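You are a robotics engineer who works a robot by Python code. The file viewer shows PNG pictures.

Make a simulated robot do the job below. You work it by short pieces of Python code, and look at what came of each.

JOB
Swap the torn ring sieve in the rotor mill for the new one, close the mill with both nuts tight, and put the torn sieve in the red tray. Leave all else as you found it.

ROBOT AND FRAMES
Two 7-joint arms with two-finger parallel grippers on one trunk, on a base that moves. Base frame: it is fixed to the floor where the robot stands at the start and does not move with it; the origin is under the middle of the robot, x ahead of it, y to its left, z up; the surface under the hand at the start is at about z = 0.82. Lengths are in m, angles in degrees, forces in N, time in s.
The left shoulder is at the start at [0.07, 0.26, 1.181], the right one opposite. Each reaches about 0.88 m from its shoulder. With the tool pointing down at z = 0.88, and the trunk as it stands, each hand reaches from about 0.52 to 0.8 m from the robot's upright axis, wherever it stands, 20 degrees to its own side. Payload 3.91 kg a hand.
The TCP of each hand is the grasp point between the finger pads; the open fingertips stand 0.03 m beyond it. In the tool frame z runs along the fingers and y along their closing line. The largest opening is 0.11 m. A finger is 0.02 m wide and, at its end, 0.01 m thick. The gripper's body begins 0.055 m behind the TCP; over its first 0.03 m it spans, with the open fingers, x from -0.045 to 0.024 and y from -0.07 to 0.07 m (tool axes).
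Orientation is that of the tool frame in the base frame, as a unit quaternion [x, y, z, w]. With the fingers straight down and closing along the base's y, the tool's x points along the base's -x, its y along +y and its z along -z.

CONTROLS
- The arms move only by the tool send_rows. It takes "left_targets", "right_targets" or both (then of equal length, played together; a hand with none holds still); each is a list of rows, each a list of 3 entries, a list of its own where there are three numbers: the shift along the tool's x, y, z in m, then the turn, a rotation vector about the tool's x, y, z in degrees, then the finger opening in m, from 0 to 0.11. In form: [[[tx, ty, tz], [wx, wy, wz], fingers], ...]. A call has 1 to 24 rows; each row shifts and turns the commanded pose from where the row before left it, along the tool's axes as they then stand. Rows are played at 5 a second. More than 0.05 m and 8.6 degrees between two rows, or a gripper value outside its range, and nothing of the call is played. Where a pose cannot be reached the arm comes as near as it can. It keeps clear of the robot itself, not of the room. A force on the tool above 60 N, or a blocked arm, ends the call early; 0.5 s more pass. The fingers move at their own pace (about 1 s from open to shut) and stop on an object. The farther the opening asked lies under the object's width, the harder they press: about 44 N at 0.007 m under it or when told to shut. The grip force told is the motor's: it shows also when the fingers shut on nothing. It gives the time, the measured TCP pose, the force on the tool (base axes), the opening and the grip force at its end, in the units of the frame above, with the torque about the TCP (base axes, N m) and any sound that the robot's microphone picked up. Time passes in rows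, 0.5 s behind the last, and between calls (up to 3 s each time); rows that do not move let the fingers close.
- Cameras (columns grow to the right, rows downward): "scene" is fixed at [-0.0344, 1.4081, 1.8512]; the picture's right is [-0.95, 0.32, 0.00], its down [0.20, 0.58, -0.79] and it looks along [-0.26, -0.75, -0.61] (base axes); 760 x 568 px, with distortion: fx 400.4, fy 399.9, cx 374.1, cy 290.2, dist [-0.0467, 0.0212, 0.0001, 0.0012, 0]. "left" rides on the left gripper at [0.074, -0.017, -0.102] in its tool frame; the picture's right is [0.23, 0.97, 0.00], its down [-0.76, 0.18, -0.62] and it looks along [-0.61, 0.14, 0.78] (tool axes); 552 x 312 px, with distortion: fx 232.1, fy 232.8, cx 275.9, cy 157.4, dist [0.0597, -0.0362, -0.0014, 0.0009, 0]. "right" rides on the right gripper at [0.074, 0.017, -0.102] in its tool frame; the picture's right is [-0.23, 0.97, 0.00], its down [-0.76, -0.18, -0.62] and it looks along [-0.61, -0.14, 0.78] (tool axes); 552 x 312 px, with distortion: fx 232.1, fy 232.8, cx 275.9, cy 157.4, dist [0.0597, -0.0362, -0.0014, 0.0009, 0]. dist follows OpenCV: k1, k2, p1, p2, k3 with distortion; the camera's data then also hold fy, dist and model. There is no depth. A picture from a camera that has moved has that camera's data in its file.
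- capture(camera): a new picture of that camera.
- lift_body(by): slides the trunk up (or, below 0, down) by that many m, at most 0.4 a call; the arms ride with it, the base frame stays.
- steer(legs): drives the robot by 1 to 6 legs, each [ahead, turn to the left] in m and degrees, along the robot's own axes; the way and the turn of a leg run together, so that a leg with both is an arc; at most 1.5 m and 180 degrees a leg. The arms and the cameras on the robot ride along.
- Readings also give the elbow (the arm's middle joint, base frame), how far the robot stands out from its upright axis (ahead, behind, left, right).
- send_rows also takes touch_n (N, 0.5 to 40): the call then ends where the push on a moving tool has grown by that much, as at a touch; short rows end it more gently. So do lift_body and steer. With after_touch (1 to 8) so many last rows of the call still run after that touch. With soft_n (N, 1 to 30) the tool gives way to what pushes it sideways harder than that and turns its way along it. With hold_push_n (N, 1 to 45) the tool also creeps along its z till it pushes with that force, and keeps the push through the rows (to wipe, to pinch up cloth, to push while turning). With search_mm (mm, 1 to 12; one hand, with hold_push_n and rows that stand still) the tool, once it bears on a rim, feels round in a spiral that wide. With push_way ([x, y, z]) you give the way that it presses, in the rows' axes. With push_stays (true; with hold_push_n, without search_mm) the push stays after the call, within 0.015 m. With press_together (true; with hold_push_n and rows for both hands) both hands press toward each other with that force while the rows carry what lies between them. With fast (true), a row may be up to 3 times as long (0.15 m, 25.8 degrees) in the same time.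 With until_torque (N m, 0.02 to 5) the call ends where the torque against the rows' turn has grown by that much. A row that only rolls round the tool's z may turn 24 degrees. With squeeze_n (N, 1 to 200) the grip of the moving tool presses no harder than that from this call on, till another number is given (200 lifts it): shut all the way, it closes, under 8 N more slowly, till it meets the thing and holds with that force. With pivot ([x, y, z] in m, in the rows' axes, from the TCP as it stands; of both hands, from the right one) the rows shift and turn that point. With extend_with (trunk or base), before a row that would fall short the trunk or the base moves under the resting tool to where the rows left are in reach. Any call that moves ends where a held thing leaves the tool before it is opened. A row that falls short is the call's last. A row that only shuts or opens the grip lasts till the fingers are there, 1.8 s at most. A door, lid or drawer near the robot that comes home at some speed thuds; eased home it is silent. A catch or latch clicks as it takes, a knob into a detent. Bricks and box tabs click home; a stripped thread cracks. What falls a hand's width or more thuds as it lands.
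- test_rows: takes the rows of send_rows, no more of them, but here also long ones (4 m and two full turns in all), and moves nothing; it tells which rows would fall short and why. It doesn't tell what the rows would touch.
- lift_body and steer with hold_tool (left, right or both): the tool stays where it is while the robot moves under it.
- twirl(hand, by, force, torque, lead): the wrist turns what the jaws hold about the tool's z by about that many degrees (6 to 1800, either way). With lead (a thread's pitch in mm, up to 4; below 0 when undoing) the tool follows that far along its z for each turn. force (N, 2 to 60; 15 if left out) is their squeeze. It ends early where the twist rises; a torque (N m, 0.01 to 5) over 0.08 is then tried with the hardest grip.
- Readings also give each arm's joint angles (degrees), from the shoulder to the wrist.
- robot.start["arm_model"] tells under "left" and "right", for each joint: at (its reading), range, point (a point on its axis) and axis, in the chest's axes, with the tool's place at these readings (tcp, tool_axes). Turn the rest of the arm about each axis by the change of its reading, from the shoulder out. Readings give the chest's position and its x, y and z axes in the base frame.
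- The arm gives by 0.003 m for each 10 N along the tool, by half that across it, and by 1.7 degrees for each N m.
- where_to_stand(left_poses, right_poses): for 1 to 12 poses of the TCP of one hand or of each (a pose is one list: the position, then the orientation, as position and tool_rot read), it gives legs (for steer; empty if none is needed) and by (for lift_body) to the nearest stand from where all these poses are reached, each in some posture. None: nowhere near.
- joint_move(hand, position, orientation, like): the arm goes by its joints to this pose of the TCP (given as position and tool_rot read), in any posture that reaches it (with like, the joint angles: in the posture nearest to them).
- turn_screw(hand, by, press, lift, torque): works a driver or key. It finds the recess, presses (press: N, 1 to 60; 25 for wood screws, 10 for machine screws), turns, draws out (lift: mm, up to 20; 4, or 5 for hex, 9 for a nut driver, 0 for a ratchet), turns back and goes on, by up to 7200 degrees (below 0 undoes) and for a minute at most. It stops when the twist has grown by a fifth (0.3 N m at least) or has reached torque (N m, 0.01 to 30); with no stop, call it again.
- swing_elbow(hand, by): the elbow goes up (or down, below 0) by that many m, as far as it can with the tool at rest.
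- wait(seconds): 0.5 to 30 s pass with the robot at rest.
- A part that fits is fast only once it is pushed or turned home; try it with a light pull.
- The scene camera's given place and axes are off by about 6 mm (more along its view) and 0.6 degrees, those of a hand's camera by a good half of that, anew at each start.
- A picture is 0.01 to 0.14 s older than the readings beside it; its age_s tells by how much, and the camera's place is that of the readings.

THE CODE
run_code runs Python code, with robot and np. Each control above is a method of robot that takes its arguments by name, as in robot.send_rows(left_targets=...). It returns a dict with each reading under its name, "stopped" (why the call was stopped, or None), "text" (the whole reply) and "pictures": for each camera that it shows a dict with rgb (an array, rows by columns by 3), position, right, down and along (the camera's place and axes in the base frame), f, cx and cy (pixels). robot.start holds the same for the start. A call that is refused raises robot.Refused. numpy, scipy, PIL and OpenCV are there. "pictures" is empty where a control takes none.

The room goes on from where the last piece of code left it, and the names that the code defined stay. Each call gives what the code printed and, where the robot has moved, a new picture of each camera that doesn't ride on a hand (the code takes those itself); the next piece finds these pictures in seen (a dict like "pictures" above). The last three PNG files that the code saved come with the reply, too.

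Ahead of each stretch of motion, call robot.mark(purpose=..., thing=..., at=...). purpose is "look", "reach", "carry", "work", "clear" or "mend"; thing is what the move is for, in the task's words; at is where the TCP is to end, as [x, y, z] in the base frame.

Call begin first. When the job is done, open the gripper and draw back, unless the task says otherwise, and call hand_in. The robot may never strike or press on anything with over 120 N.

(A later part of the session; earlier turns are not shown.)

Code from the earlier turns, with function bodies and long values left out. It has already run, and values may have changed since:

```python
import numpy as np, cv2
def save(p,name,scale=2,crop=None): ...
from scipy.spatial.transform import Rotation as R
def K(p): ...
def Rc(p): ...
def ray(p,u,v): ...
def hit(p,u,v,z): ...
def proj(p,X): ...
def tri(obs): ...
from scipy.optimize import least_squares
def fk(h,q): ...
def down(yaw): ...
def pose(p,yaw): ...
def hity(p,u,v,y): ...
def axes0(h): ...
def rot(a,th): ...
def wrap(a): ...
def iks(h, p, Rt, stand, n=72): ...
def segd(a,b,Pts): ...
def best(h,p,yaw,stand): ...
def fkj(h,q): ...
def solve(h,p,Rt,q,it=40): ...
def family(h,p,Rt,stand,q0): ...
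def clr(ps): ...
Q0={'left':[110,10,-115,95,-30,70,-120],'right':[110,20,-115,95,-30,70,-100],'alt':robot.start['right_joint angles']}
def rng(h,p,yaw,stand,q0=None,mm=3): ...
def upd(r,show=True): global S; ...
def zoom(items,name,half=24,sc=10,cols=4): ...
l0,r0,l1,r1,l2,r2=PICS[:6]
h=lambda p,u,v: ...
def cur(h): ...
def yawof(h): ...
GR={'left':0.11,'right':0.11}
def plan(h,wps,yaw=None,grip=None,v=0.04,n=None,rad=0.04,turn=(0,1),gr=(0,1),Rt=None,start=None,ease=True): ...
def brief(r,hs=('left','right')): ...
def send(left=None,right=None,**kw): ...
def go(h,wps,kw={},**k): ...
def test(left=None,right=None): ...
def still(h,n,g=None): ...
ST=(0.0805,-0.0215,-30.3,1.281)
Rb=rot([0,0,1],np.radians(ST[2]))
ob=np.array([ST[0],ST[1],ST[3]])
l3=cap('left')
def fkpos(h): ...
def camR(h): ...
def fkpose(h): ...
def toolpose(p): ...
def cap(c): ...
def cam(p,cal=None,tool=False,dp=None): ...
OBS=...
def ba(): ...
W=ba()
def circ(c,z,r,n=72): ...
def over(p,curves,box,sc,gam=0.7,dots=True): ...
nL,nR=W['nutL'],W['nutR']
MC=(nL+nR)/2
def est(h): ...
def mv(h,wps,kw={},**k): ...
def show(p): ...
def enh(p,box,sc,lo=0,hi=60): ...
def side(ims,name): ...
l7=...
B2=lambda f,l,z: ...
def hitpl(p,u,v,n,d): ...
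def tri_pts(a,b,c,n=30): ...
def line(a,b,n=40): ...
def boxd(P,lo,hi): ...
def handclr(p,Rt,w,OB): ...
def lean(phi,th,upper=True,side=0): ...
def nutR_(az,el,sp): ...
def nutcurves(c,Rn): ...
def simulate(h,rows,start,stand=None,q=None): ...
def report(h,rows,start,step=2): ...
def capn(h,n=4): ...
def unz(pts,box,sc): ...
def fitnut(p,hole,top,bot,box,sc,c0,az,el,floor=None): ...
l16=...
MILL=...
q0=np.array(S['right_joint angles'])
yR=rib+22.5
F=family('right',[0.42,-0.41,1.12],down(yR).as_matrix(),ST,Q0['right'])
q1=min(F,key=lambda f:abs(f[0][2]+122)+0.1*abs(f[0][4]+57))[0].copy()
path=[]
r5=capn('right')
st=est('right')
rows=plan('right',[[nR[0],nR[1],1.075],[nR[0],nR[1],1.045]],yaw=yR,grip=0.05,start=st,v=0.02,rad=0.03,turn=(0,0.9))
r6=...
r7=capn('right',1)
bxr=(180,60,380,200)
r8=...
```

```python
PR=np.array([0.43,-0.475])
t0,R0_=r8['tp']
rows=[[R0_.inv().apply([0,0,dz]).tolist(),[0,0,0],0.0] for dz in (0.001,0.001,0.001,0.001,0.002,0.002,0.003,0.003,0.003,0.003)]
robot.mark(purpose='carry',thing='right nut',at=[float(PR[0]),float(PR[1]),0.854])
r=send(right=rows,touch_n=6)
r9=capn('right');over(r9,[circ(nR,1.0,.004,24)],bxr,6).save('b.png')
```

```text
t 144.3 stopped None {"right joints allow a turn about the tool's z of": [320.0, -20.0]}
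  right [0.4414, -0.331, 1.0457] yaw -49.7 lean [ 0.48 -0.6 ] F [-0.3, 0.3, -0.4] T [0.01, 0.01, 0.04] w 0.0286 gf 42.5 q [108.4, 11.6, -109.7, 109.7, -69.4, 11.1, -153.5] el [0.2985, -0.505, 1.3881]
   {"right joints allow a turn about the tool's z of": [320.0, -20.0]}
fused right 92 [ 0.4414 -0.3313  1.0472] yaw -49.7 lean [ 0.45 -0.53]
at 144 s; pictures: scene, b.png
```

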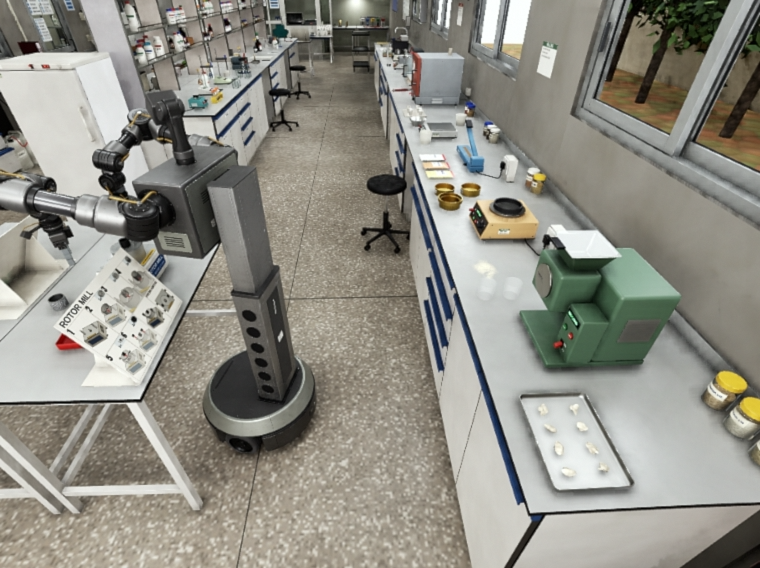

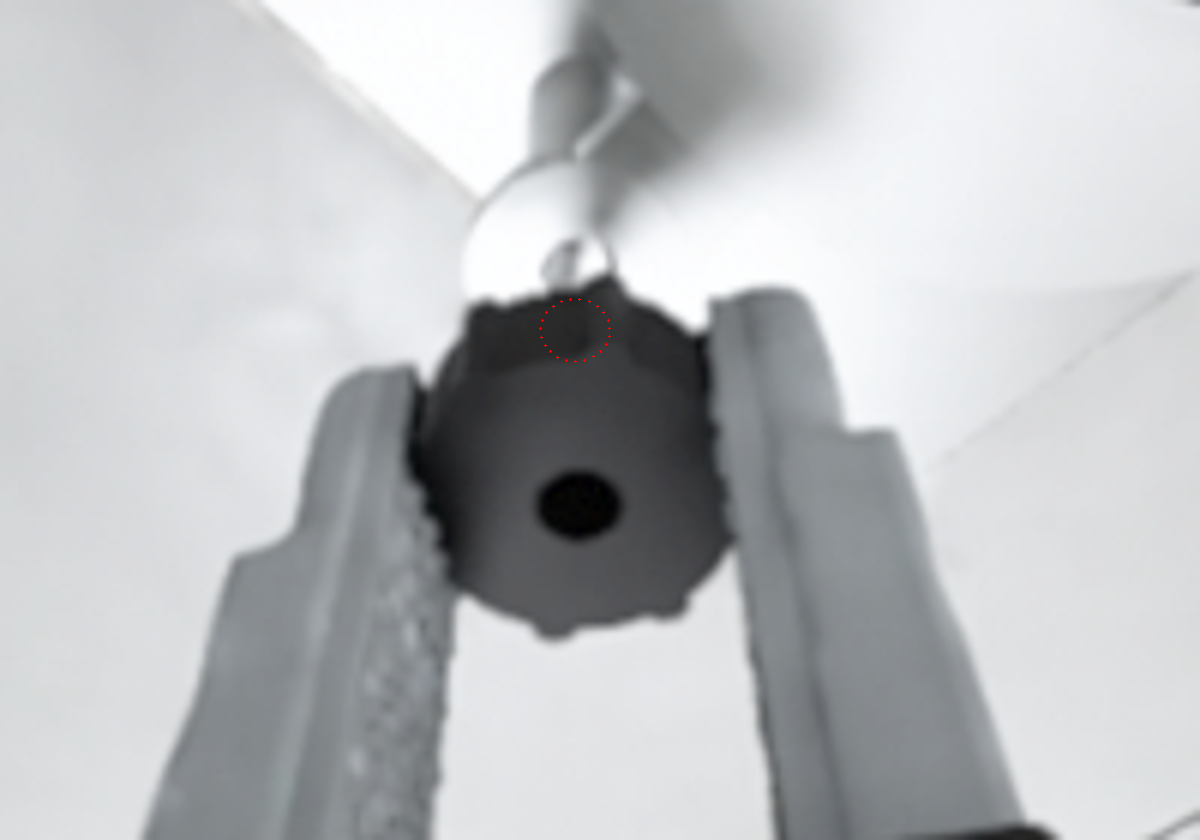

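```python
st=est('right');rows=plan('right',[[PR[0],PR[1],1.055],[PR[0],PR[1],0.864]],yaw=220,start=st,v=0.03,rad=0.08,turn=(0,0.93))
if 'every row' in test(right=rows):
    r=send(right=rows)
    if r['stopped'] is None:
        r=mv('right',[[PR[0],PR[1],0.848]],yaw=220,n=10,ease=False,kw=dict(touch_n=2.5))
    r10=capn('right');over(r10,[],bxr,6).save('b.png')
```

```text
14 every row is in reach
t 147.6 stopped None {"right joints allow a turn about the tool's z of": [270.0, -90.0]}
  right [0.4317, -0.4765, 0.8641] yaw -140.0 lean [ 0.23 -0.28] F [-0.8, -1.4, 0.2] T [-0.02, 0.0, 0.01] w 0.0286 gf 42.9 q [85.0, 25.0, -114.0, 89.0, -63.8, -4.3, -96.3] el [0.2455, -0.5753, 1.235]
   {"right joints allow a turn about the tool's z of": [270.0, -90.0]}
t 149.8 stopped stopped in row 9 (right hand): the force on the tool changed by as much as was asked; the commanded pose now lies on the row's line, as far along as the tool got {"right joints allow a turn about the tool's z of": [270.0, -90.0], 'stopped in row 9 (right hand)': "the force on the tool changed by as much as was asked; the commanded pose now lies on the row's line, as far along as the tool got"}
  right [0.4286, -0.4743, 0.854] yaw -139.9 lean [-0.26  0.39] F [0.3, 0.7, 0.6] T [0.01, -0.02, -0.02] w 0.0286 gf 42.4 q [83.8, 24.7, -114.2, 87.4, -63.0, -4.0, -97.5] el [0.2475, -0.5729, 1.2275]
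   {"right joints allow a turn about the tool's z of": [270.0, -90.0]}
fused right 98 [ 0.4291 -0.4745  0.8544] yaw -139.9 lean [-0.24  0.39]
at 150 s; pictures: scene, b.png
```

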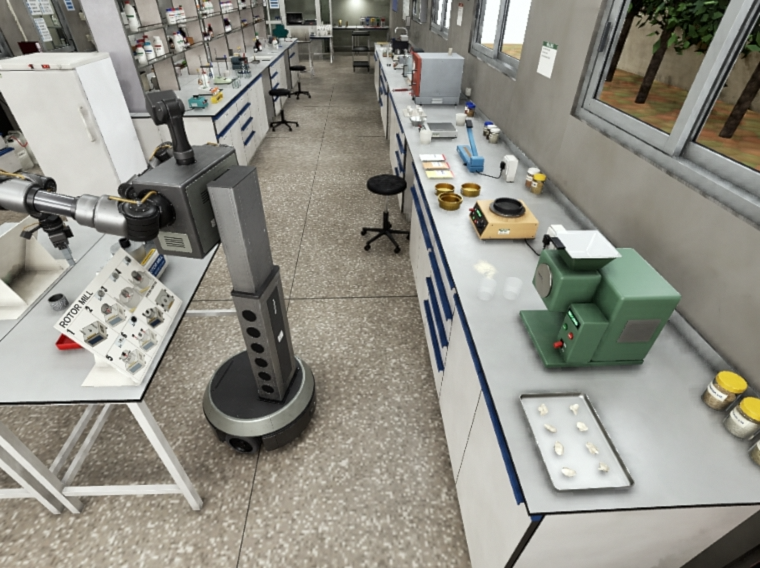

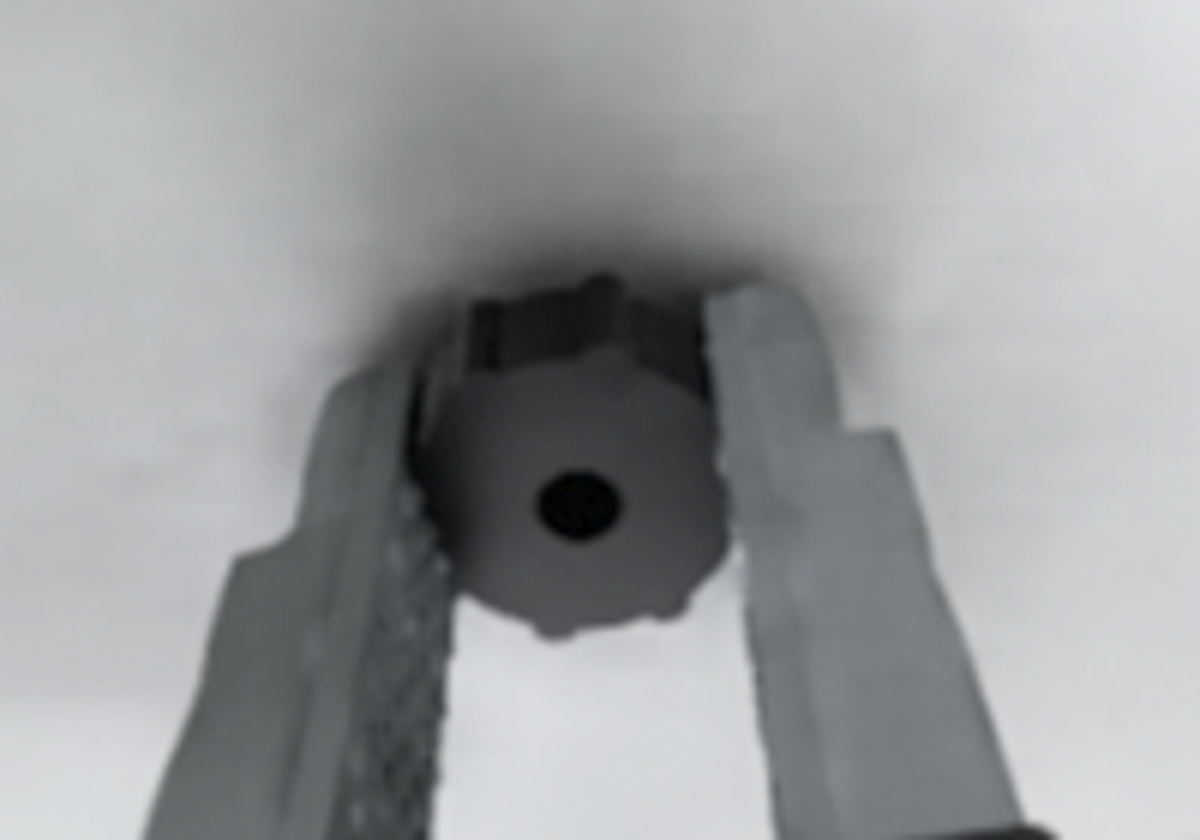

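```python
st=est('right');GR['right']=0.058
rows=plan('right',[[st[0][0],st[0][1],1.085],[MC[0],MC[1],1.085],[MC[0],MC[1],1.045]],yaw=163.2,start=st,v=0.04,rad=0.07,turn=(0.15,0.9))
if 'every row' in test(right=rows):
    robot.mark(purpose='clear',thing='right nut',at=st[0].tolist())
    send(right=still('right',1,0.058))
    r11=cap('right')
    robot.mark(purpose='reach',thing='mill lid',at=[float(MC[0]),float(MC[1]),1.020])
    send(right=rows)
    r12=capn('right')
    LC=lambda c,dz=0:[circ(c,1.014+dz,.0185),circ(c,.985+dz,.062,150),circ(nL,1.0,.004,24),circ(nR,1.0,.004,24)]
    over(r12,LC(MC),(120,10,440,220),5,1.3).save('b.png');over(r11,[],bxr,4).save('a.png')
```

```text
13 every row is in reach
t 150.3 stopped None {"right joints allow a turn about the tool's z of": [270.0, -90.0]}
  right [0.4287, -0.4746, 0.8538] yaw -140.0 lean [-0.26  0.39] F [-1.4, 1.1, 0.6] T [0.01, -0.01, -0.01] w 0.0577 gf 0.1 q [83.8, 24.7, -114.2, 87.4, -62.9, -4.0, -97.5] el [0.2475, -0.5729, 1.2275]
   {'right_mean force': [-0.09, 0.45, 0.24], "right joints allow a turn about the tool's z of": [270.0, -90.0]}
t 153.4 stopped None {"right joints allow a turn about the tool's z of": [170.0, -180.0]}
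  right [0.4667, -0.2538, 1.0437] yaw 163.3 lean [-0.03 -0.23] F [0.0, 0.6, -0.3] T [0.01, 0.01, -0.01] w 0.0577 gf 0.0 q [108.7, -0.4, -109.5, 103.4, -66.9, 13.7, -0.1] el [0.3365, -0.4372, 1.3907]
   {"right joints allow a turn about the tool's z of": [170.0, -180.0]}
fused right 104 [ 0.4669 -0.2536  1.0442] yaw 163.3 lean [-0.   -0.21]
at 153 s; pictures: scene, b.png, a.png
```

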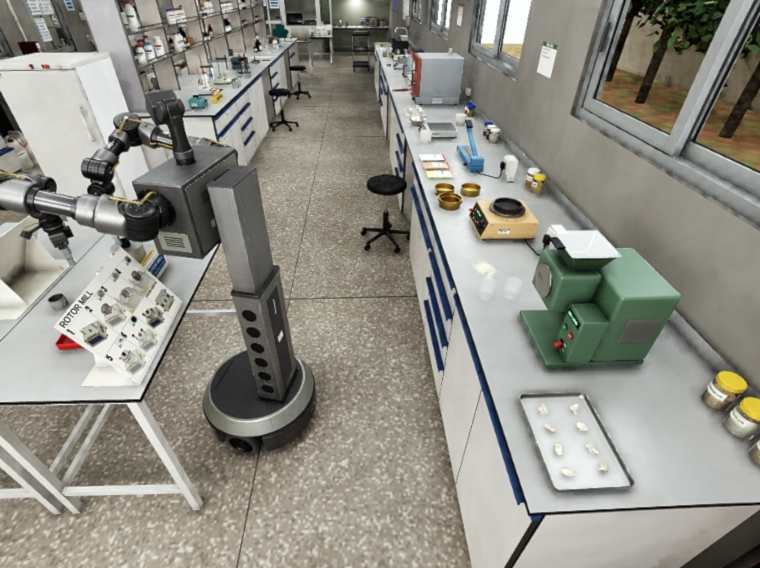

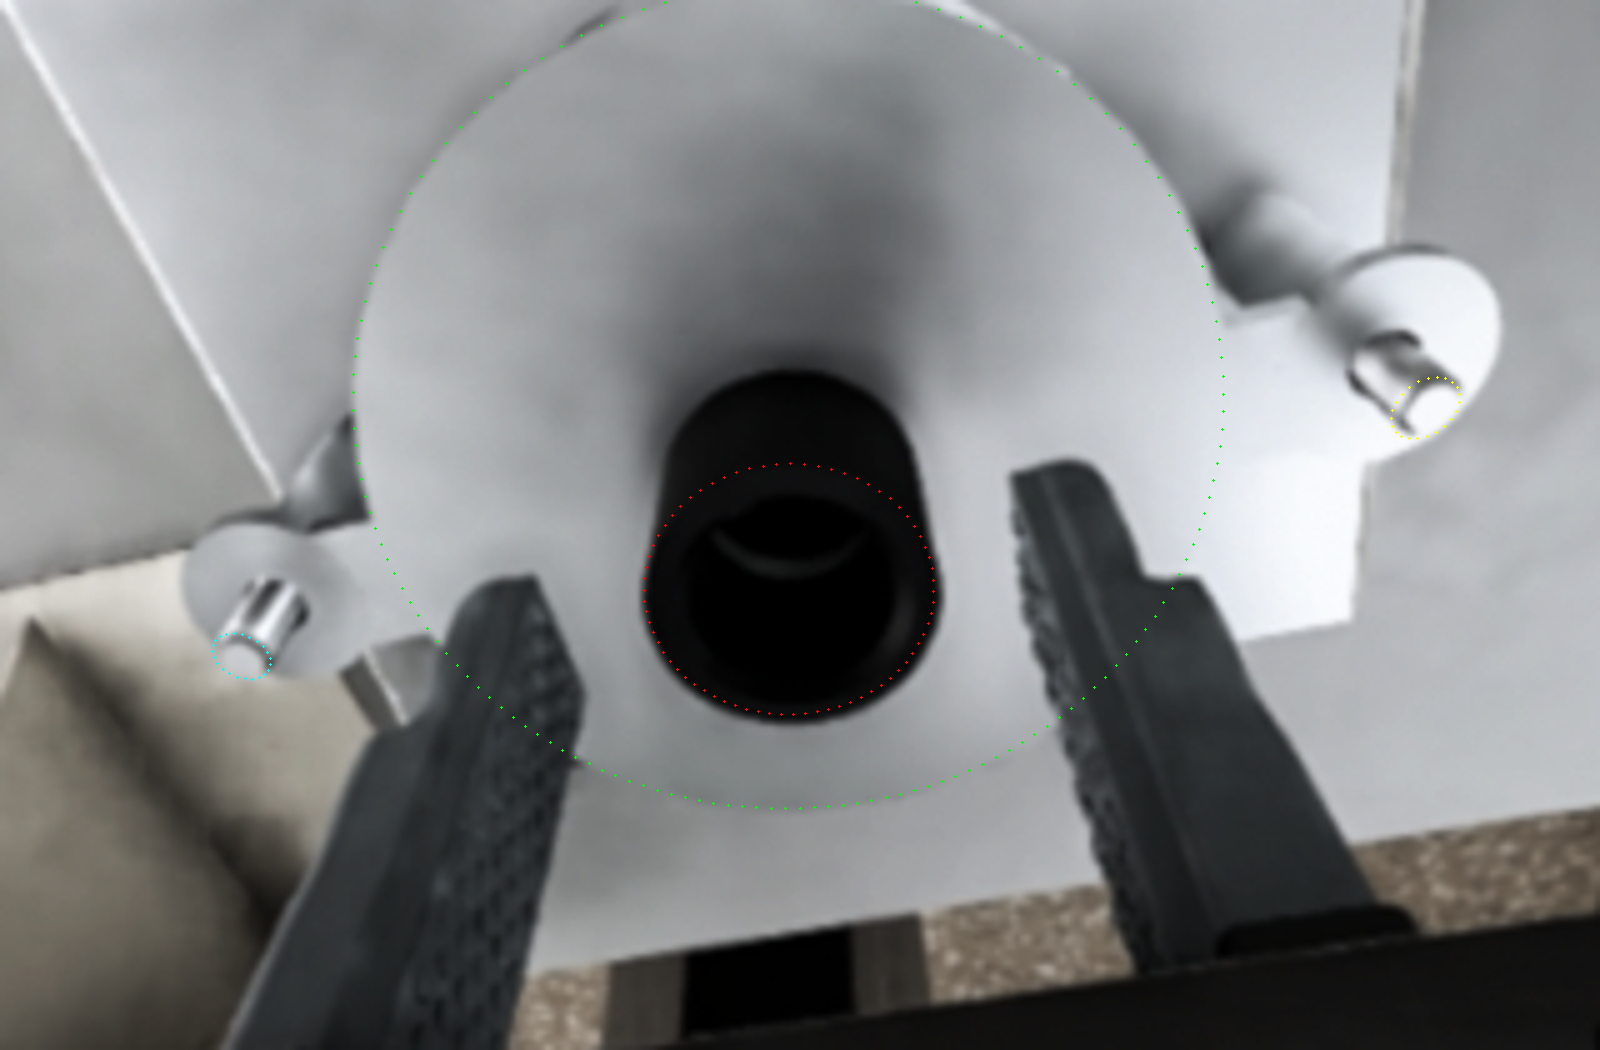

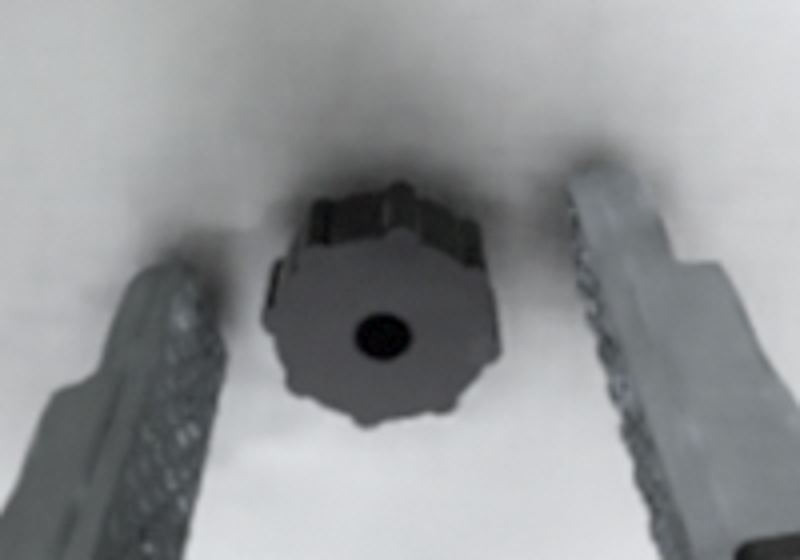

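```python
mv('right',[[MC[0]+0.0003,MC[1],1.020]],yaw=163.2,grip=0.05,v=0.012)
r13=capn('right',2)
send(right=still('right',2,0.0))
r14=capn('right');bxl=(110,30,450,240)
over(r14,LC(MC),bxl,4,1.3).save('a.png')
t0,R0_=r14['tp']
robot.mark(purpose='carry',thing='mill lid',at=[0.38,-0.50,1.07])
rows=[[R0_.inv().apply([0,0,dz]).tolist(),[0,0,0],0.0] for dz in (0.001,0.002,0.002,0.003,0.003,0.003,0.003,0.004,0.004,0.005)]
r=send(right=rows+still('right',2),touch_n=12)
r15=capn('right');over(r15,LC(MC,r15['tp'][0][2]-t0[2]),bxl,4,1.3).save('b.png')
l19=cap('left');save(l19,'c.png',2)
```

```text
t 154.6 stopped None {"right joints allow a turn about the tool's z of": [170.0, -180.0]}
  right [0.4648, -0.2538, 1.0196] yaw 163.3 lean [-0.03 -0.23] F [1.2, -0.5, -0.5] T [0.0, 0.02, -0.01] w 0.0497 gf 0.1 q [106.1, -0.7, -110.9, 103.3, -66.1, 10.9, -0.2] el [0.3441, -0.4355, 1.3745]
   {"right joints allow a turn about the tool's z of": [170.0, -180.0]}
fused right 109 [ 0.4649 -0.2531  1.0205] yaw 163.3 lean [ 0.01 -0.19]
t 155.3 stopped None {"right joints allow a turn about the tool's z of": [170.0, -180.0]}
  right [0.4649, -0.2541, 1.0194] yaw 163.2 lean [0.02 0.11] F [-0.6, 0.3, -0.1] T [-0.15, -0.01, 0.03] w 0.0376 gf 44.2 q [106.0, -0.5, -110.9, 103.3, -65.9, 10.8, -0.3] el [0.3432, -0.439, 1.3725]
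   {'right_mean force': [-0.49, 0.0, 0.28], "right joints allow a turn about the tool's z of": [170.0, -180.0]}
fused right 111 [ 0.465  -0.2537  1.0201] yaw 163.2 lean [0.08 0.08]
t 157.9 stopped None {"right joints allow a turn about the tool's z of": [170.0, -180.0]}
  right [0.4643, -0.2535, 1.0491] yaw 163.2 lean [0.15 0.21] F [0.3, 0.0, -4.1] T [0.02, 0.02, -0.01] w 0.0376 gf 44.1 q [109.1, 0.3, -108.5, 104.3, -67.5, 14.0, 0.2] el [0.3354, -0.4365, 1.3937]
   {'right_mean force': [-0.23, 0.39, -3.46], "right joints allow a turn about the tool's z of": [170.0, -180.0]}
fused right 115 [ 0.4645 -0.2537  1.0505] yaw 163.2 lean [0.13 0.15]
at 158 s; pictures: scene, a.png, b.png, c.png
```

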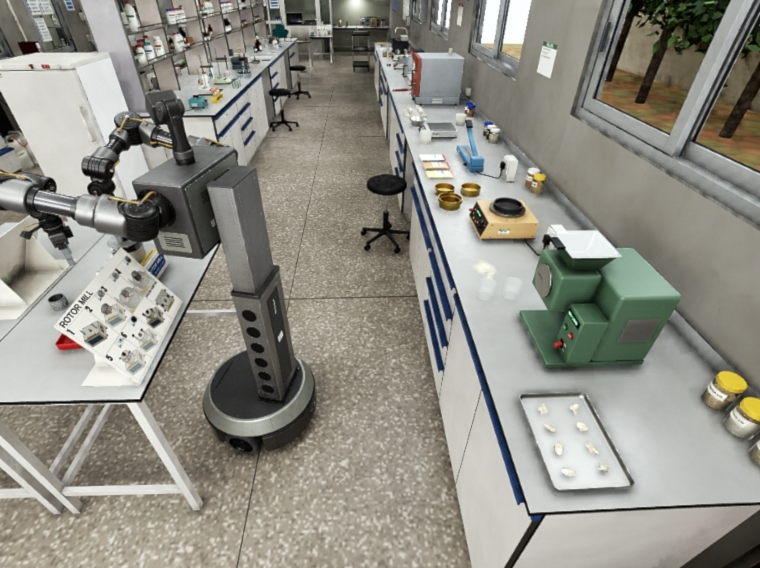

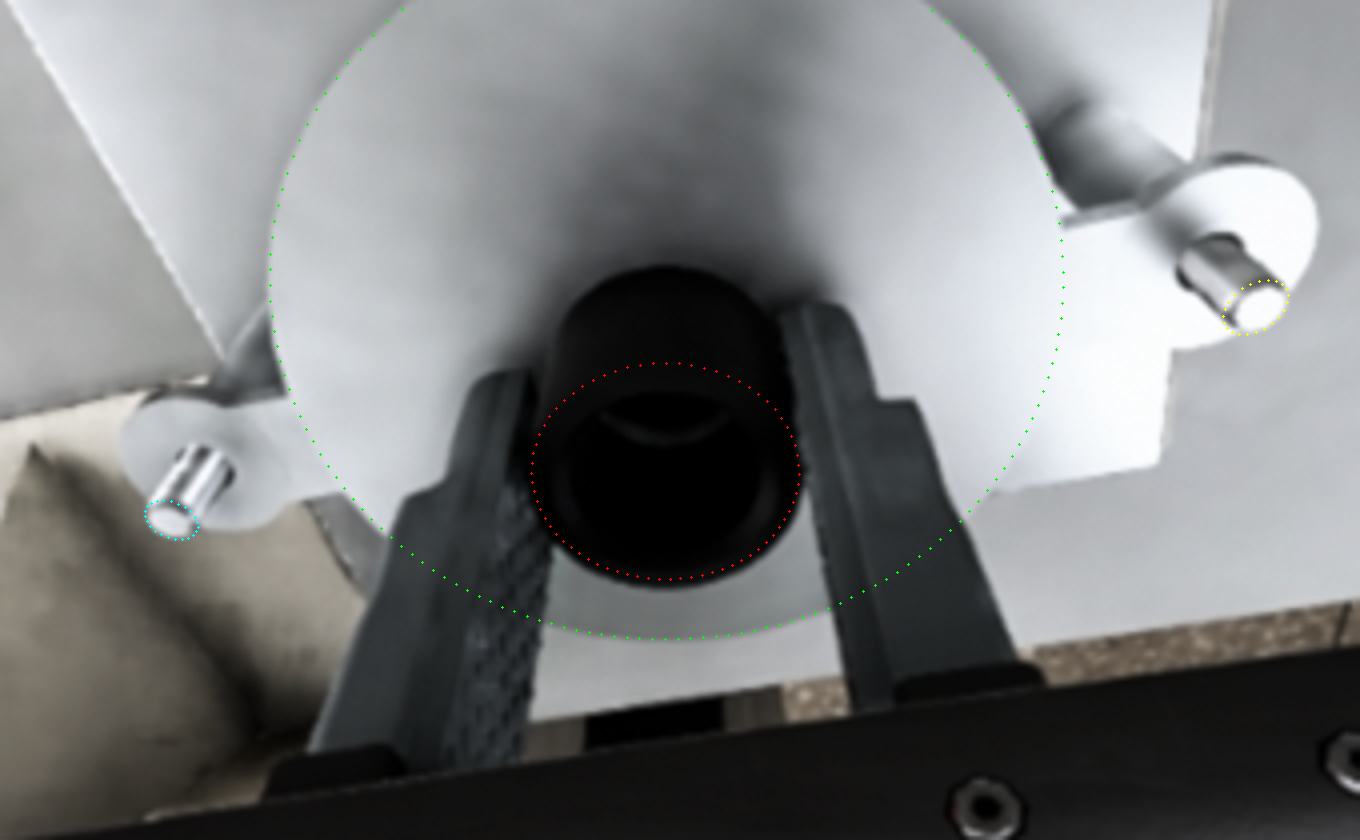

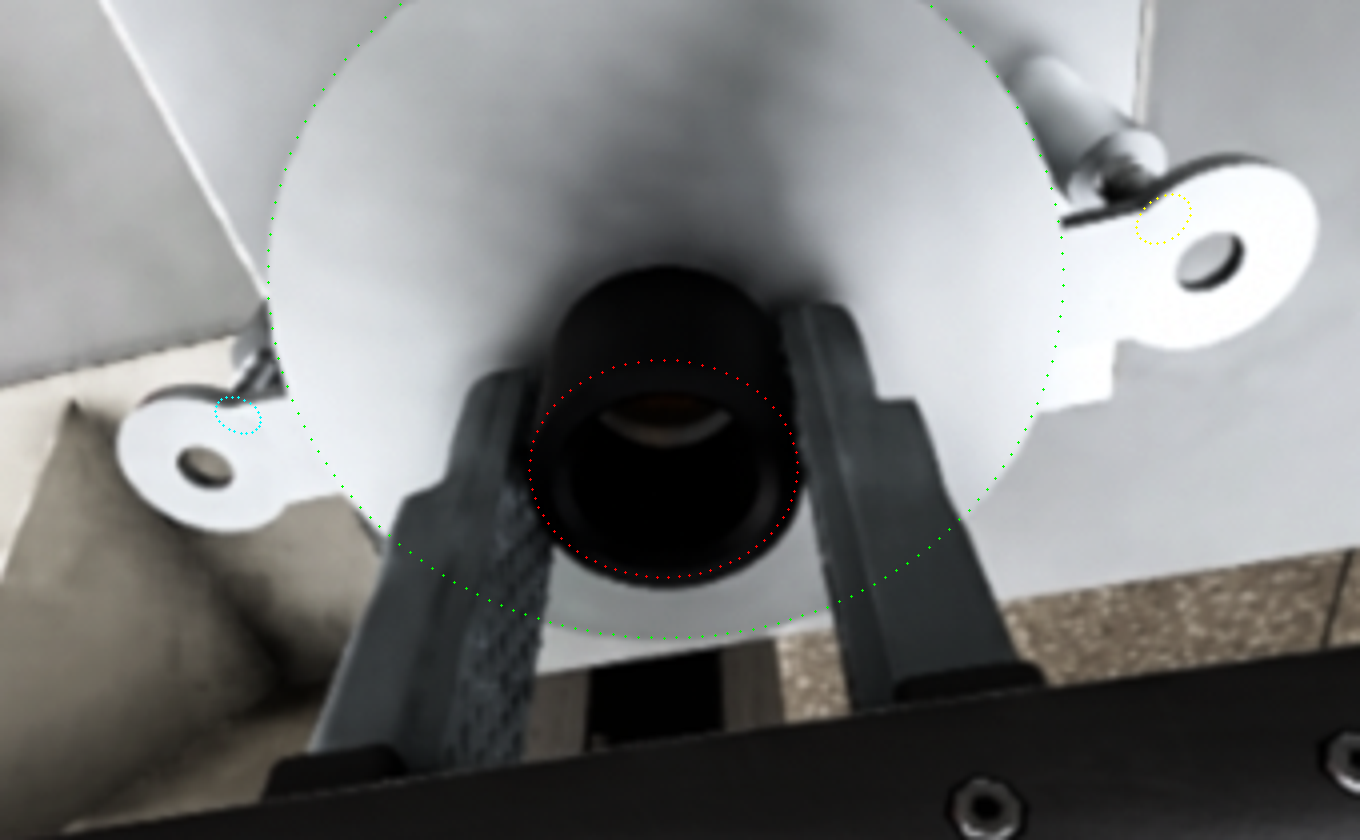

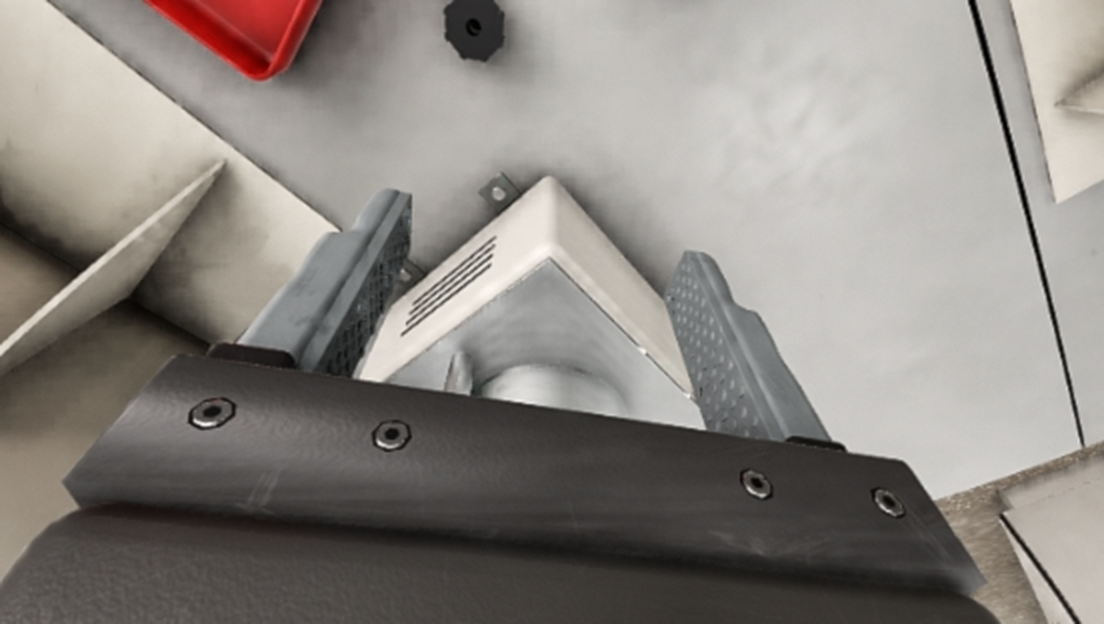

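```python
AS=[0.39,-0.50,1.075]
sr=est('right');sl=est('left')
rr=plan('right',[[sr[0][0],sr[0][1],1.08],AS],yaw=163.2,start=sr,v=0.03,rad=0.02)
rl=plan('left',[[MC[0]+0.01,MC[1],1.085]],yaw=185,start=sl,v=0.035)
rl=still('left',5)+rl;n=max(len(rr),len(rl));rr+=still('right',n-len(rr));rl+=still('left',n-len(rl))
if 'every row' in test(left=rl,right=rr):
    robot.mark(purpose='reach',thing='torn ring sieve',at=[float(MC[0]),float(MC[1]),0.99])
    send(left=rl,right=rr)
    l20=capn('left');over(l20,[],(160,20,390,190),7,0.8).save('a.png')
    r16=capn('right',1);save(r16,'b.png',2)
```

```text
13 every row is in reach
t 161.2 stopped None {"left joints allow a turn about the tool's z of": [230.0, -120.0], "right joints allow a turn about the tool's z of": [200.0, -140.0]}
  left [0.4736, -0.2553, 1.0826] yaw -175.1 lean [0.1  0.23] F [0.5, 0.1, -0.8] T [0.01, -0.04, 0.02] w 0.0847 gf 0.0 q [112.6, -0.8, -106.9, 101.1, -69.0, 18.8, 47.2] el [0.5597, -0.0437, 1.4154]
   {"left joints allow a turn about the tool's z of": [230.0, -120.0]}
  right [0.3908, -0.4994, 1.0741] yaw 162.9 lean [-0.03 -0.23] F [0.2, -1.3, -4.2] T [0.0, 0.02, 0.02] w 0.0376 gf 43.7 q [115.4, 33.0, -118.5, 108.8, -70.2, 15.4, -30.0] el [0.1829, -0.5966, 1.4101]
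   {"right joints allow a turn about the tool's z of": [200.0, -140.0]}
fused left 122 [ 0.4743 -0.2546  1.0832] yaw -175.1 lean [0.17 0.16]
fused right 126 [ 0.3904 -0.4992  1.0754] yaw 162.9 lean [-0.06 -0.23]
at 161 s; pictures: scene, a.png, b.png
```

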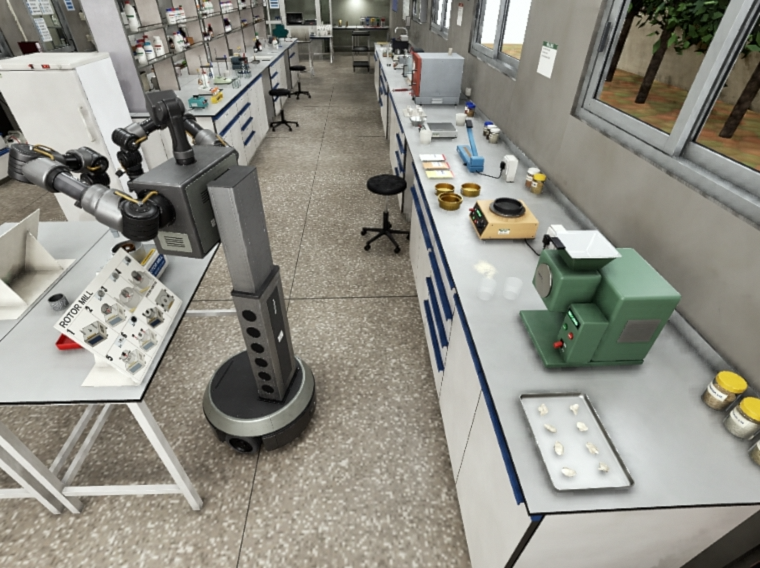

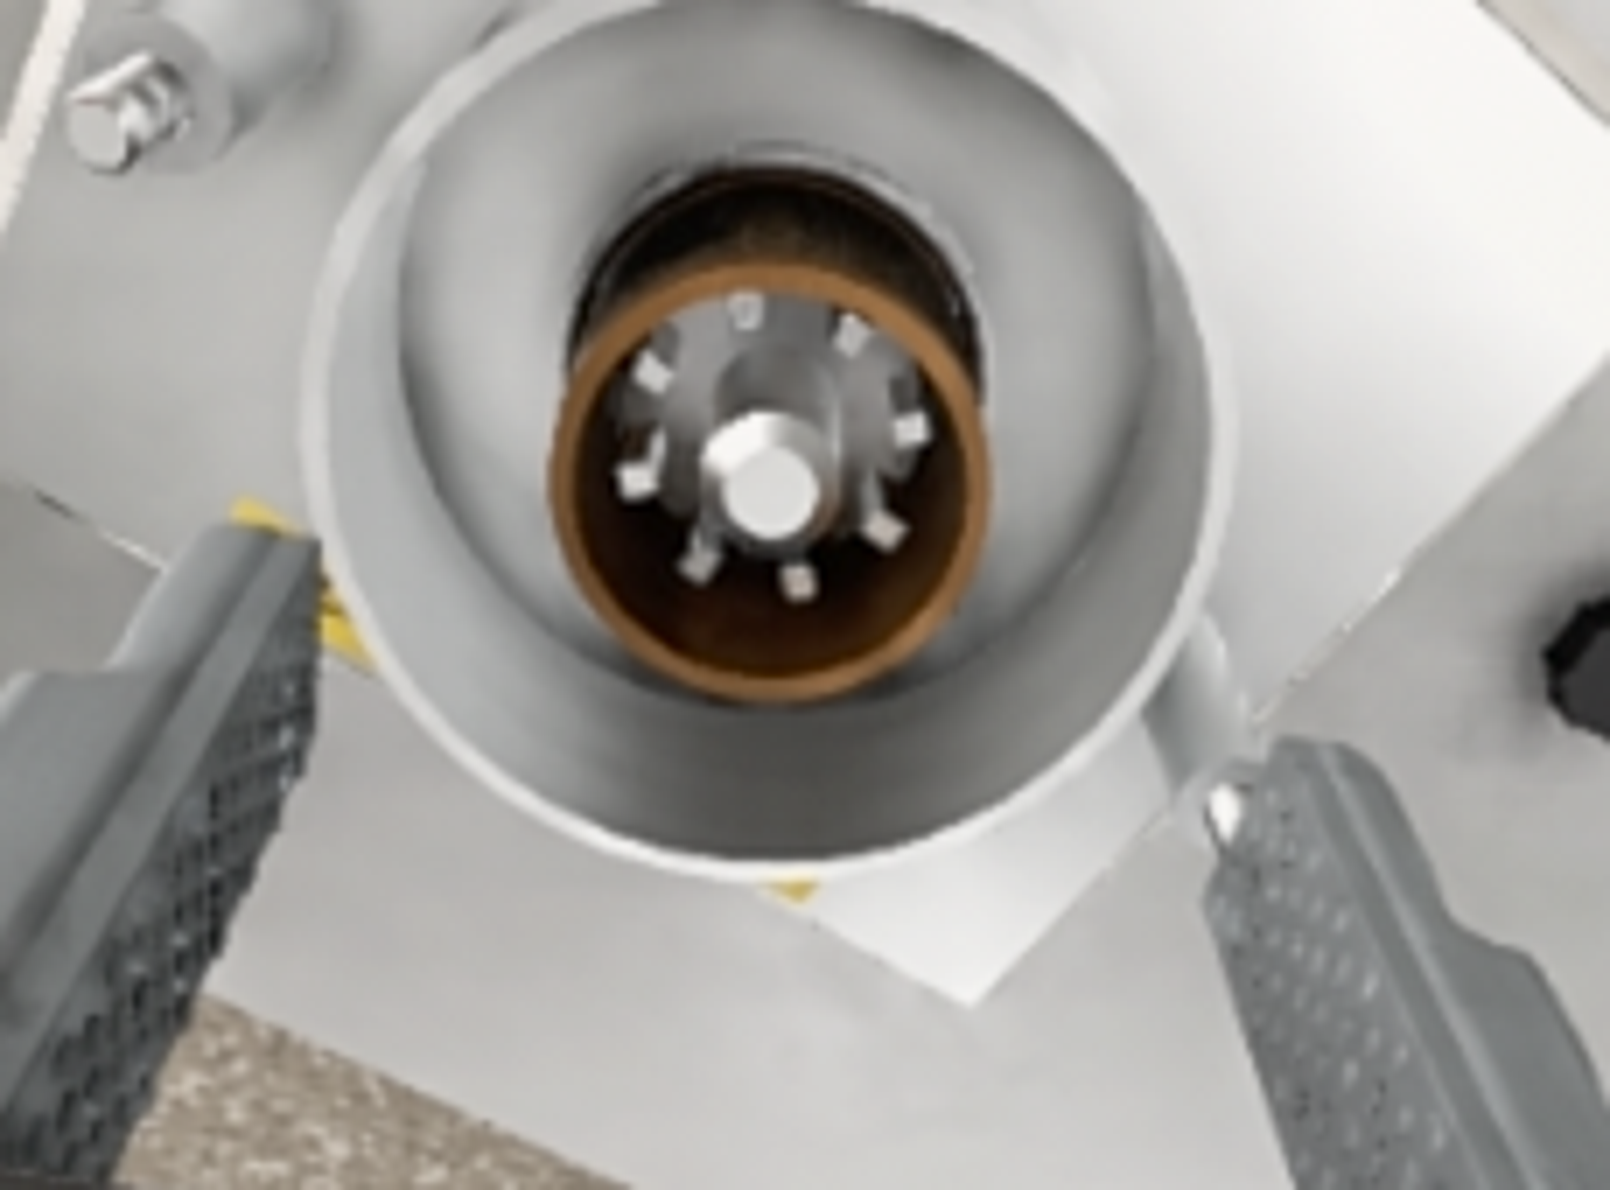

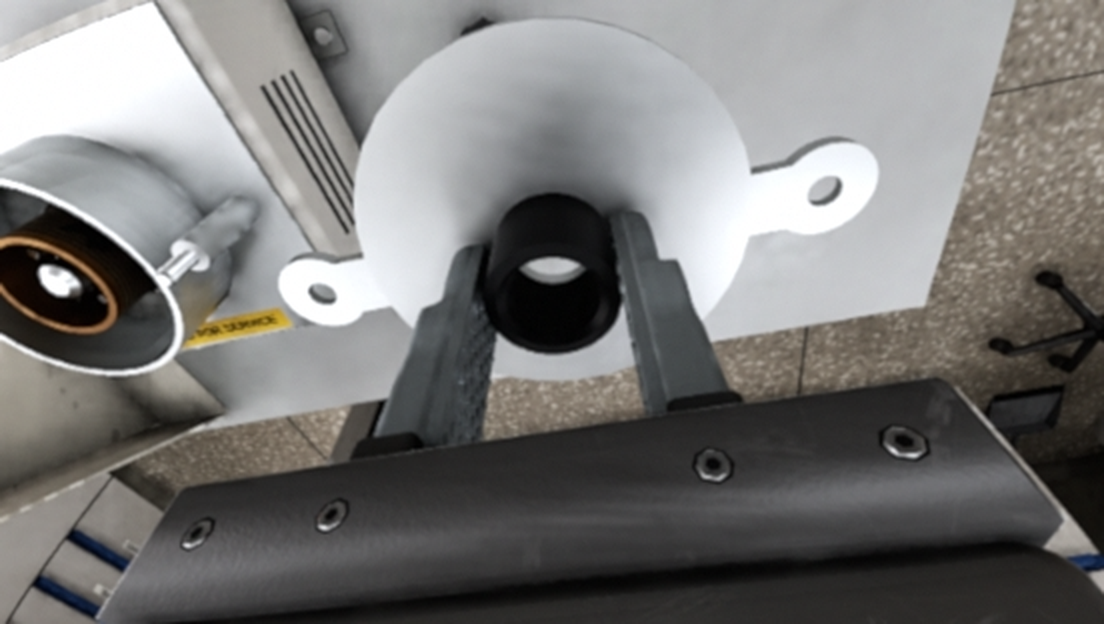

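```python
from scipy.ndimage import map_coordinates,gaussian_filter
def edges(p,c,z,r,img,sign,span=0.0025,n=72,minc=10,mask=None):
    cc=cam(p);t=np.linspace(0,2*np.pi,n,endpoint=False);rs=np.linspace(r-span,r+span,41);out=[]
    for a in t:
        uv=proj(cc,np.c_[c[0]+rs*np.cos(a),c[1]+rs*np.sin(a),np.full(41,z)])
        if uv.min()<1 or uv[:,0].max()>550 or uv[:,1].max()>310: continue
        v=gaussian_filter(map_coordinates(img,[uv[:,1],uv[:,0]],order=3),1.5);g=sign*np.gradient(v);i=np.argmax(g)
        if 2<i<38 and sign*(v[min(40,i+8)]-v[max(0,i-8)])>minc and (mask is None or mask(uv[i])): out.append(uv[i])
    return np.array(out)
def hits(cc,uv,z):
    n=cv2.undistortPoints(np.array(uv,float)[:,None],K(cc),np.array(cc['dist'],float))[:,0];d=np.c_[n,np.ones(len(n))]@Rc(cc)
    return cc['position']+d*((z-cc['position'][2])/d[:,2:])
def fitcirc(views,x0,fix=None,span=0.0025):
    x=np.array(x0,float)
    for it in range(3):
        E=[(cam(p),edges(p,x[:2],x[2],x[3],img,sg,span if it==0 else min(span,0.0018))) for p,img,sg in views]
        def f(y):
            r=[(np.linalg.norm(hits(cc,uv,y[2])[:,:2]-y[:2],axis=1)-y[3])*1000 for cc,uv in E]
            if fix: r.append([(y[k]-x0[k])*1e5 for k in fix])
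            return np.concatenate(r)
        s=least_squares(f,x,x_scale=.001,loss='soft_l1',f_scale=0.3);x=s.x
    print('circle',x,[len(e[1]) for e in E],'rms mm %.2f'%np.sqrt(np.median(s.fun**2)));return x
gray=lambda p:p['rgb'].astype(float).mean(2)
red=lambda p:p['rgb'][...,0].astype(float)
chrom=lambda p:p['rgb'][...,0].astype(float)-p['rgb'][...,2]
print(tri([(cam(l20),160+770/7-.5,20+492/7-.5),(cam(r16),27.5,141.5)]))
ci=fitcirc([(l20,red(l20),1),(r16,red(r16),1)],[MC[0],MC[1],0.98,0.026])
co=fitcirc([(l20,chrom(l20),-1),(r16,chrom(r16),-1)],[MC[0],MC[1],0.98,0.029])
pn=fitcirc([(l20,gray(l20),1),(r16,gray(r16),1)],[MC[0],MC[1],0.982,0.059])
ns=fitcirc([(p,gray(p),1) for p in (l3,l7,l16,l0)],[*W['sieve'],0.026])
over(l20,[circ(ci,ci[2],ci[3]),circ(co,co[2],co[3]),circ(pn,pn[2],pn[3],150),circ(co,co[2]-.0465,co[3])],(160,20,390,190),6,0.8).save('a.png')
over(r16,[circ(ci,ci[2],ci[3]),circ(co,co[2],co[3]),circ(pn,pn[2],pn[3],150)],(0,60,140,200),7,0.6).save('b.png')
```

```text
(array([ 0.4657, -0.2533,  0.9762]), [array([ 0.3, -0.6]), array([0.3, 0.6])])
circle [ 0.4655 -0.2534  0.9795  0.0255] [68, 57] rms mm 0.36
circle [ 0.4654 -0.2534  0.9794  0.0292] [72, 54] rms mm 0.32
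circle [ 0.4656 -0.2533  0.9807  0.0565] [71, 44] rms mm 0.22
circle [ 0.7489 -0.145   0.8664  0.0255] [72, 72, 40, 72] rms mm 0.27
at 161 s; pictures: a.png, b.png
```

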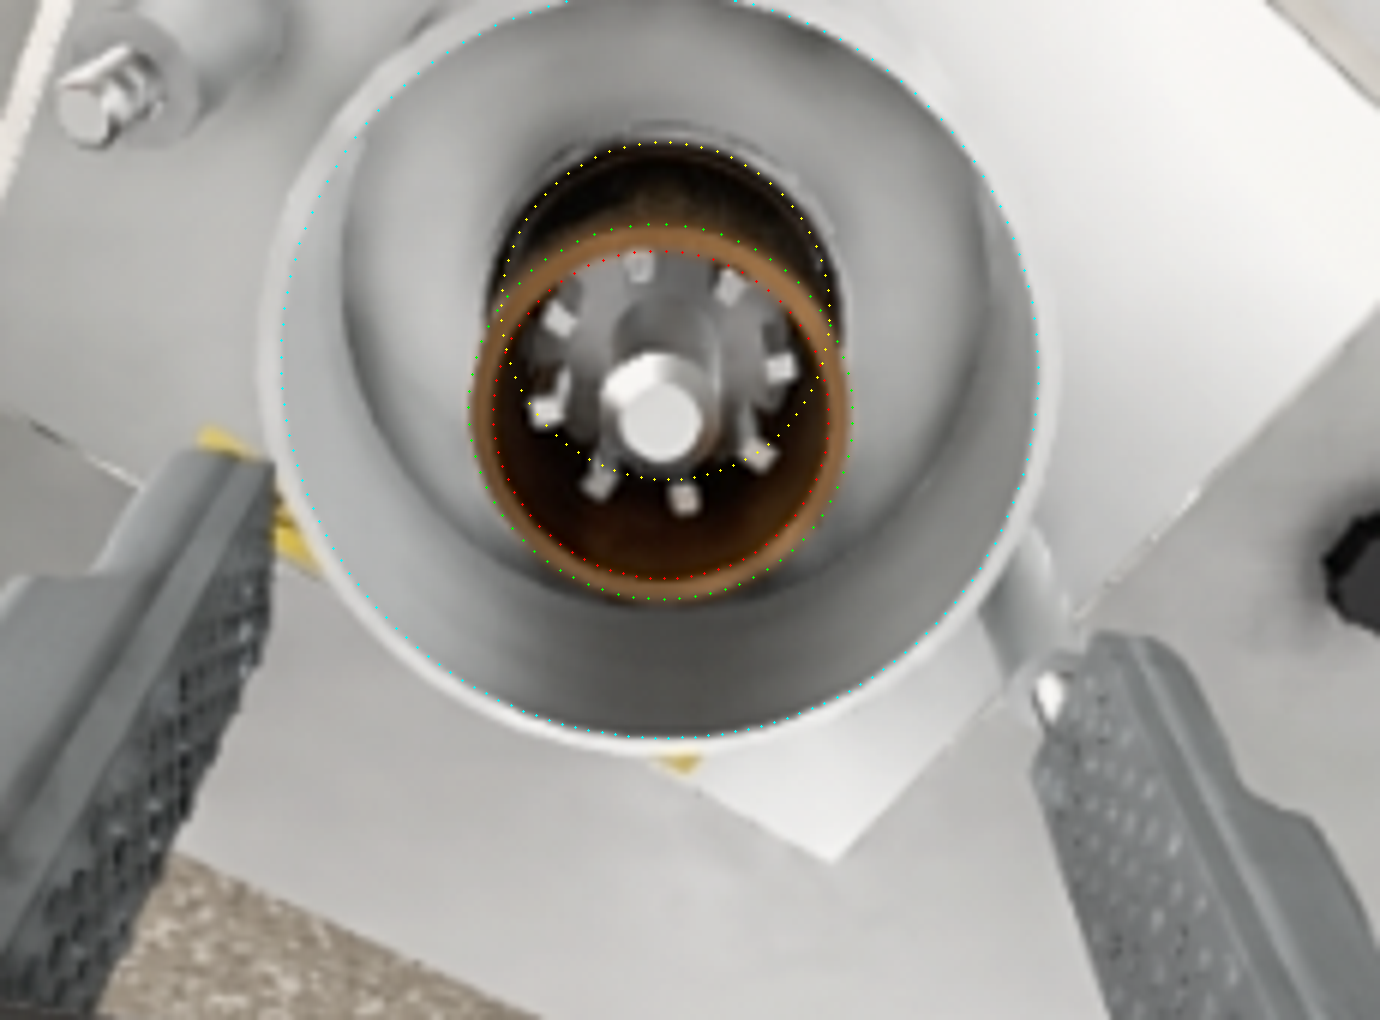

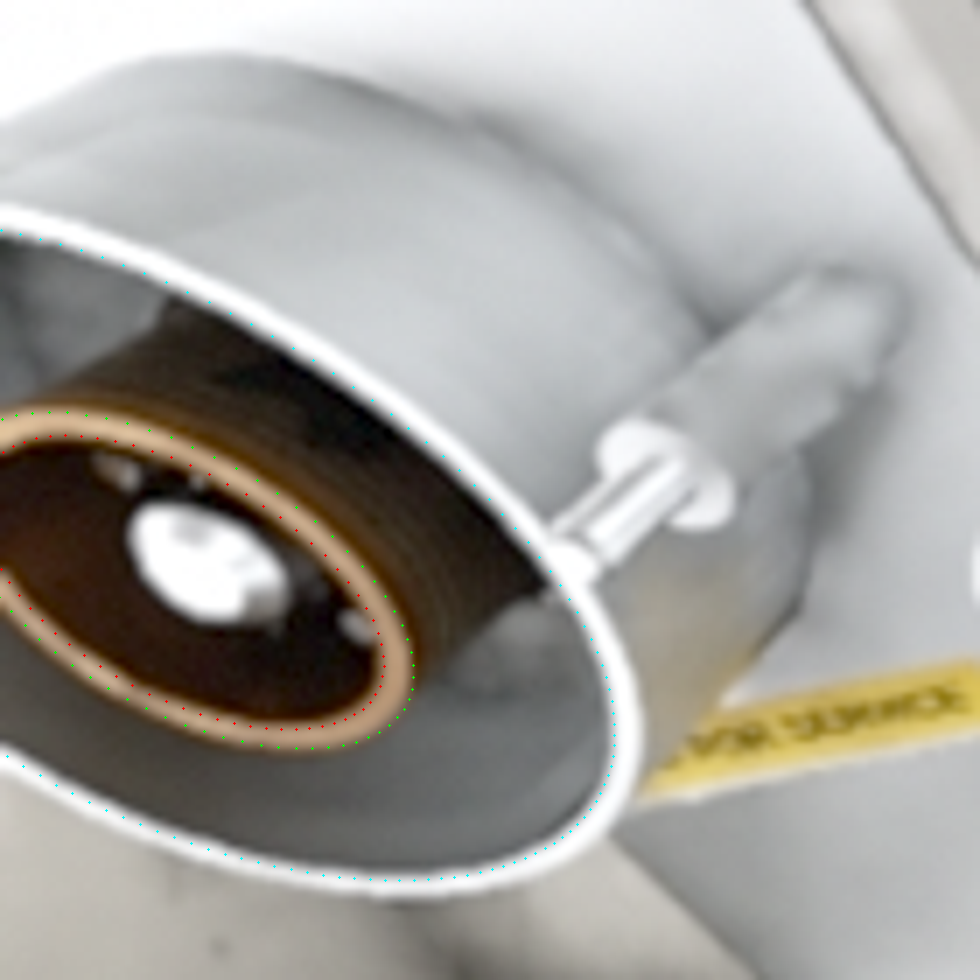

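```python
SC=np.array([0.4655,-0.2534]);ZS=0.9795
ct=cam(l20,tool=True)
print([hitpl(ct,u,v,np.array([1.,0,0]),0.01) for u,v in [(175,115),(162,116)]])
robot.mark(purpose='reach',thing='torn ring sieve',at=[float(SC[0]),float(SC[1]),0.9895])
mv('left',[[SC[0],SC[1],1.05],[SC[0],SC[1],1.016]],yaw=185,grip=0.070,v=0.025)
l21=capn('left',2);a=fitcirc([(l21,red(l21),1)],[*SC,ZS,.0255],fix=[2])
r=mv('left',[[a[0],a[1],1.008],[a[0],a[1],0.9895]],yaw=185,v=0.008,kw=dict(touch_n=5),rad=0.005)
l22=capn('left',2);a=fitcirc([(l22,red(l22),1)],[*SC,ZS,.0255],fix=[2])
bxs=(160,40,390,210)
over(l22,[circ(SC,ZS,.0255),circ(SC,ZS,.029)],bxs,5,0.8).save('a.png')
if r['stopped'] is None and np.linalg.norm(a[:2]-l22['tp'][0][:2])<0.0015:
    send(left=still('left',2,0.0),squeeze_n=25)
    l23=capn('left');over(l23,[circ(SC,ZS,.0255),circ(SC,ZS,.029)],bxs,5,0.8).save('b.png')
```

```text
[array([ 0.01  , -0.0519,  0.0022]), array([ 0.01  , -0.0569, -0.0009])]
t 162.5 stopped None {"left joints allow a turn about the tool's z of": [230.0, -120.0]}
  left [0.4669, -0.2533, 1.0158] yaw -175.1 lean [ 0.   -0.11] F [0.3, -0.6, 0.3] T [0.0, 0.03, -0.01] w 0.0697 gf 0.0 q [105.2, -2.0, -110.2, 101.4, -66.6, 10.9, 48.2] el [0.5692, -0.0535, 1.364]
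   {"left joints allow a turn about the tool's z of": [230.0, -120.0]}
fused left 128 [ 0.467  -0.2529  1.0175] yaw -175.1 lean [-0.09 -0.12]
circle [ 0.4662 -0.2531  0.9795  0.0258] [64] rms mm 0.08
t 164.3 stopped None {"left joints allow a turn about the tool's z of": [230.0, -130.0]}
  left [0.4647, -0.2531, 0.9884] yaw -175.1 lean [-0.11 -0.12] F [0.3, -0.6, 1.3] T [0.01, -0.01, -0.01] w 0.0697 gf 0.1 q [102.7, -3.0, -113.0, 100.4, -64.3, 8.3, 48.0] el [0.565, -0.0614, 1.3482]
   {"left joints allow a turn about the tool's z of": [230.0, -130.0]}
fused left 131 [ 0.465 -0.253  0.989] yaw -175.1 lean [-0.15 -0.16]
circle [ 0.465  -0.2537  0.9795  0.0259] [65] rms mm 0.08
t 165.7 stopped None {"left joints allow a turn about the tool's z of": [230.0, -130.0]}
  left [0.4648, -0.2533, 0.9887] yaw -175.1 lean [-0.11 -0.12] F [1.6, 0.4, 1.8] T [-0.02, -0.01, 0.03] w 0.0569 gf 26.0 q [102.7, -3.0, -113.0, 100.4, -64.4, 8.4, 48.0] el [0.565, -0.0614, 1.3482]
   {'left_mean force': [-0.02, 0.21, 0.19], "left joints allow a turn about the tool's z of": [230.0, -130.0]}
fused left 133 [ 0.4651 -0.253   0.9892] yaw -175.0 lean [-0.14 -0.1 ]
at 166 s; pictures: scene, a.png, b.png
```

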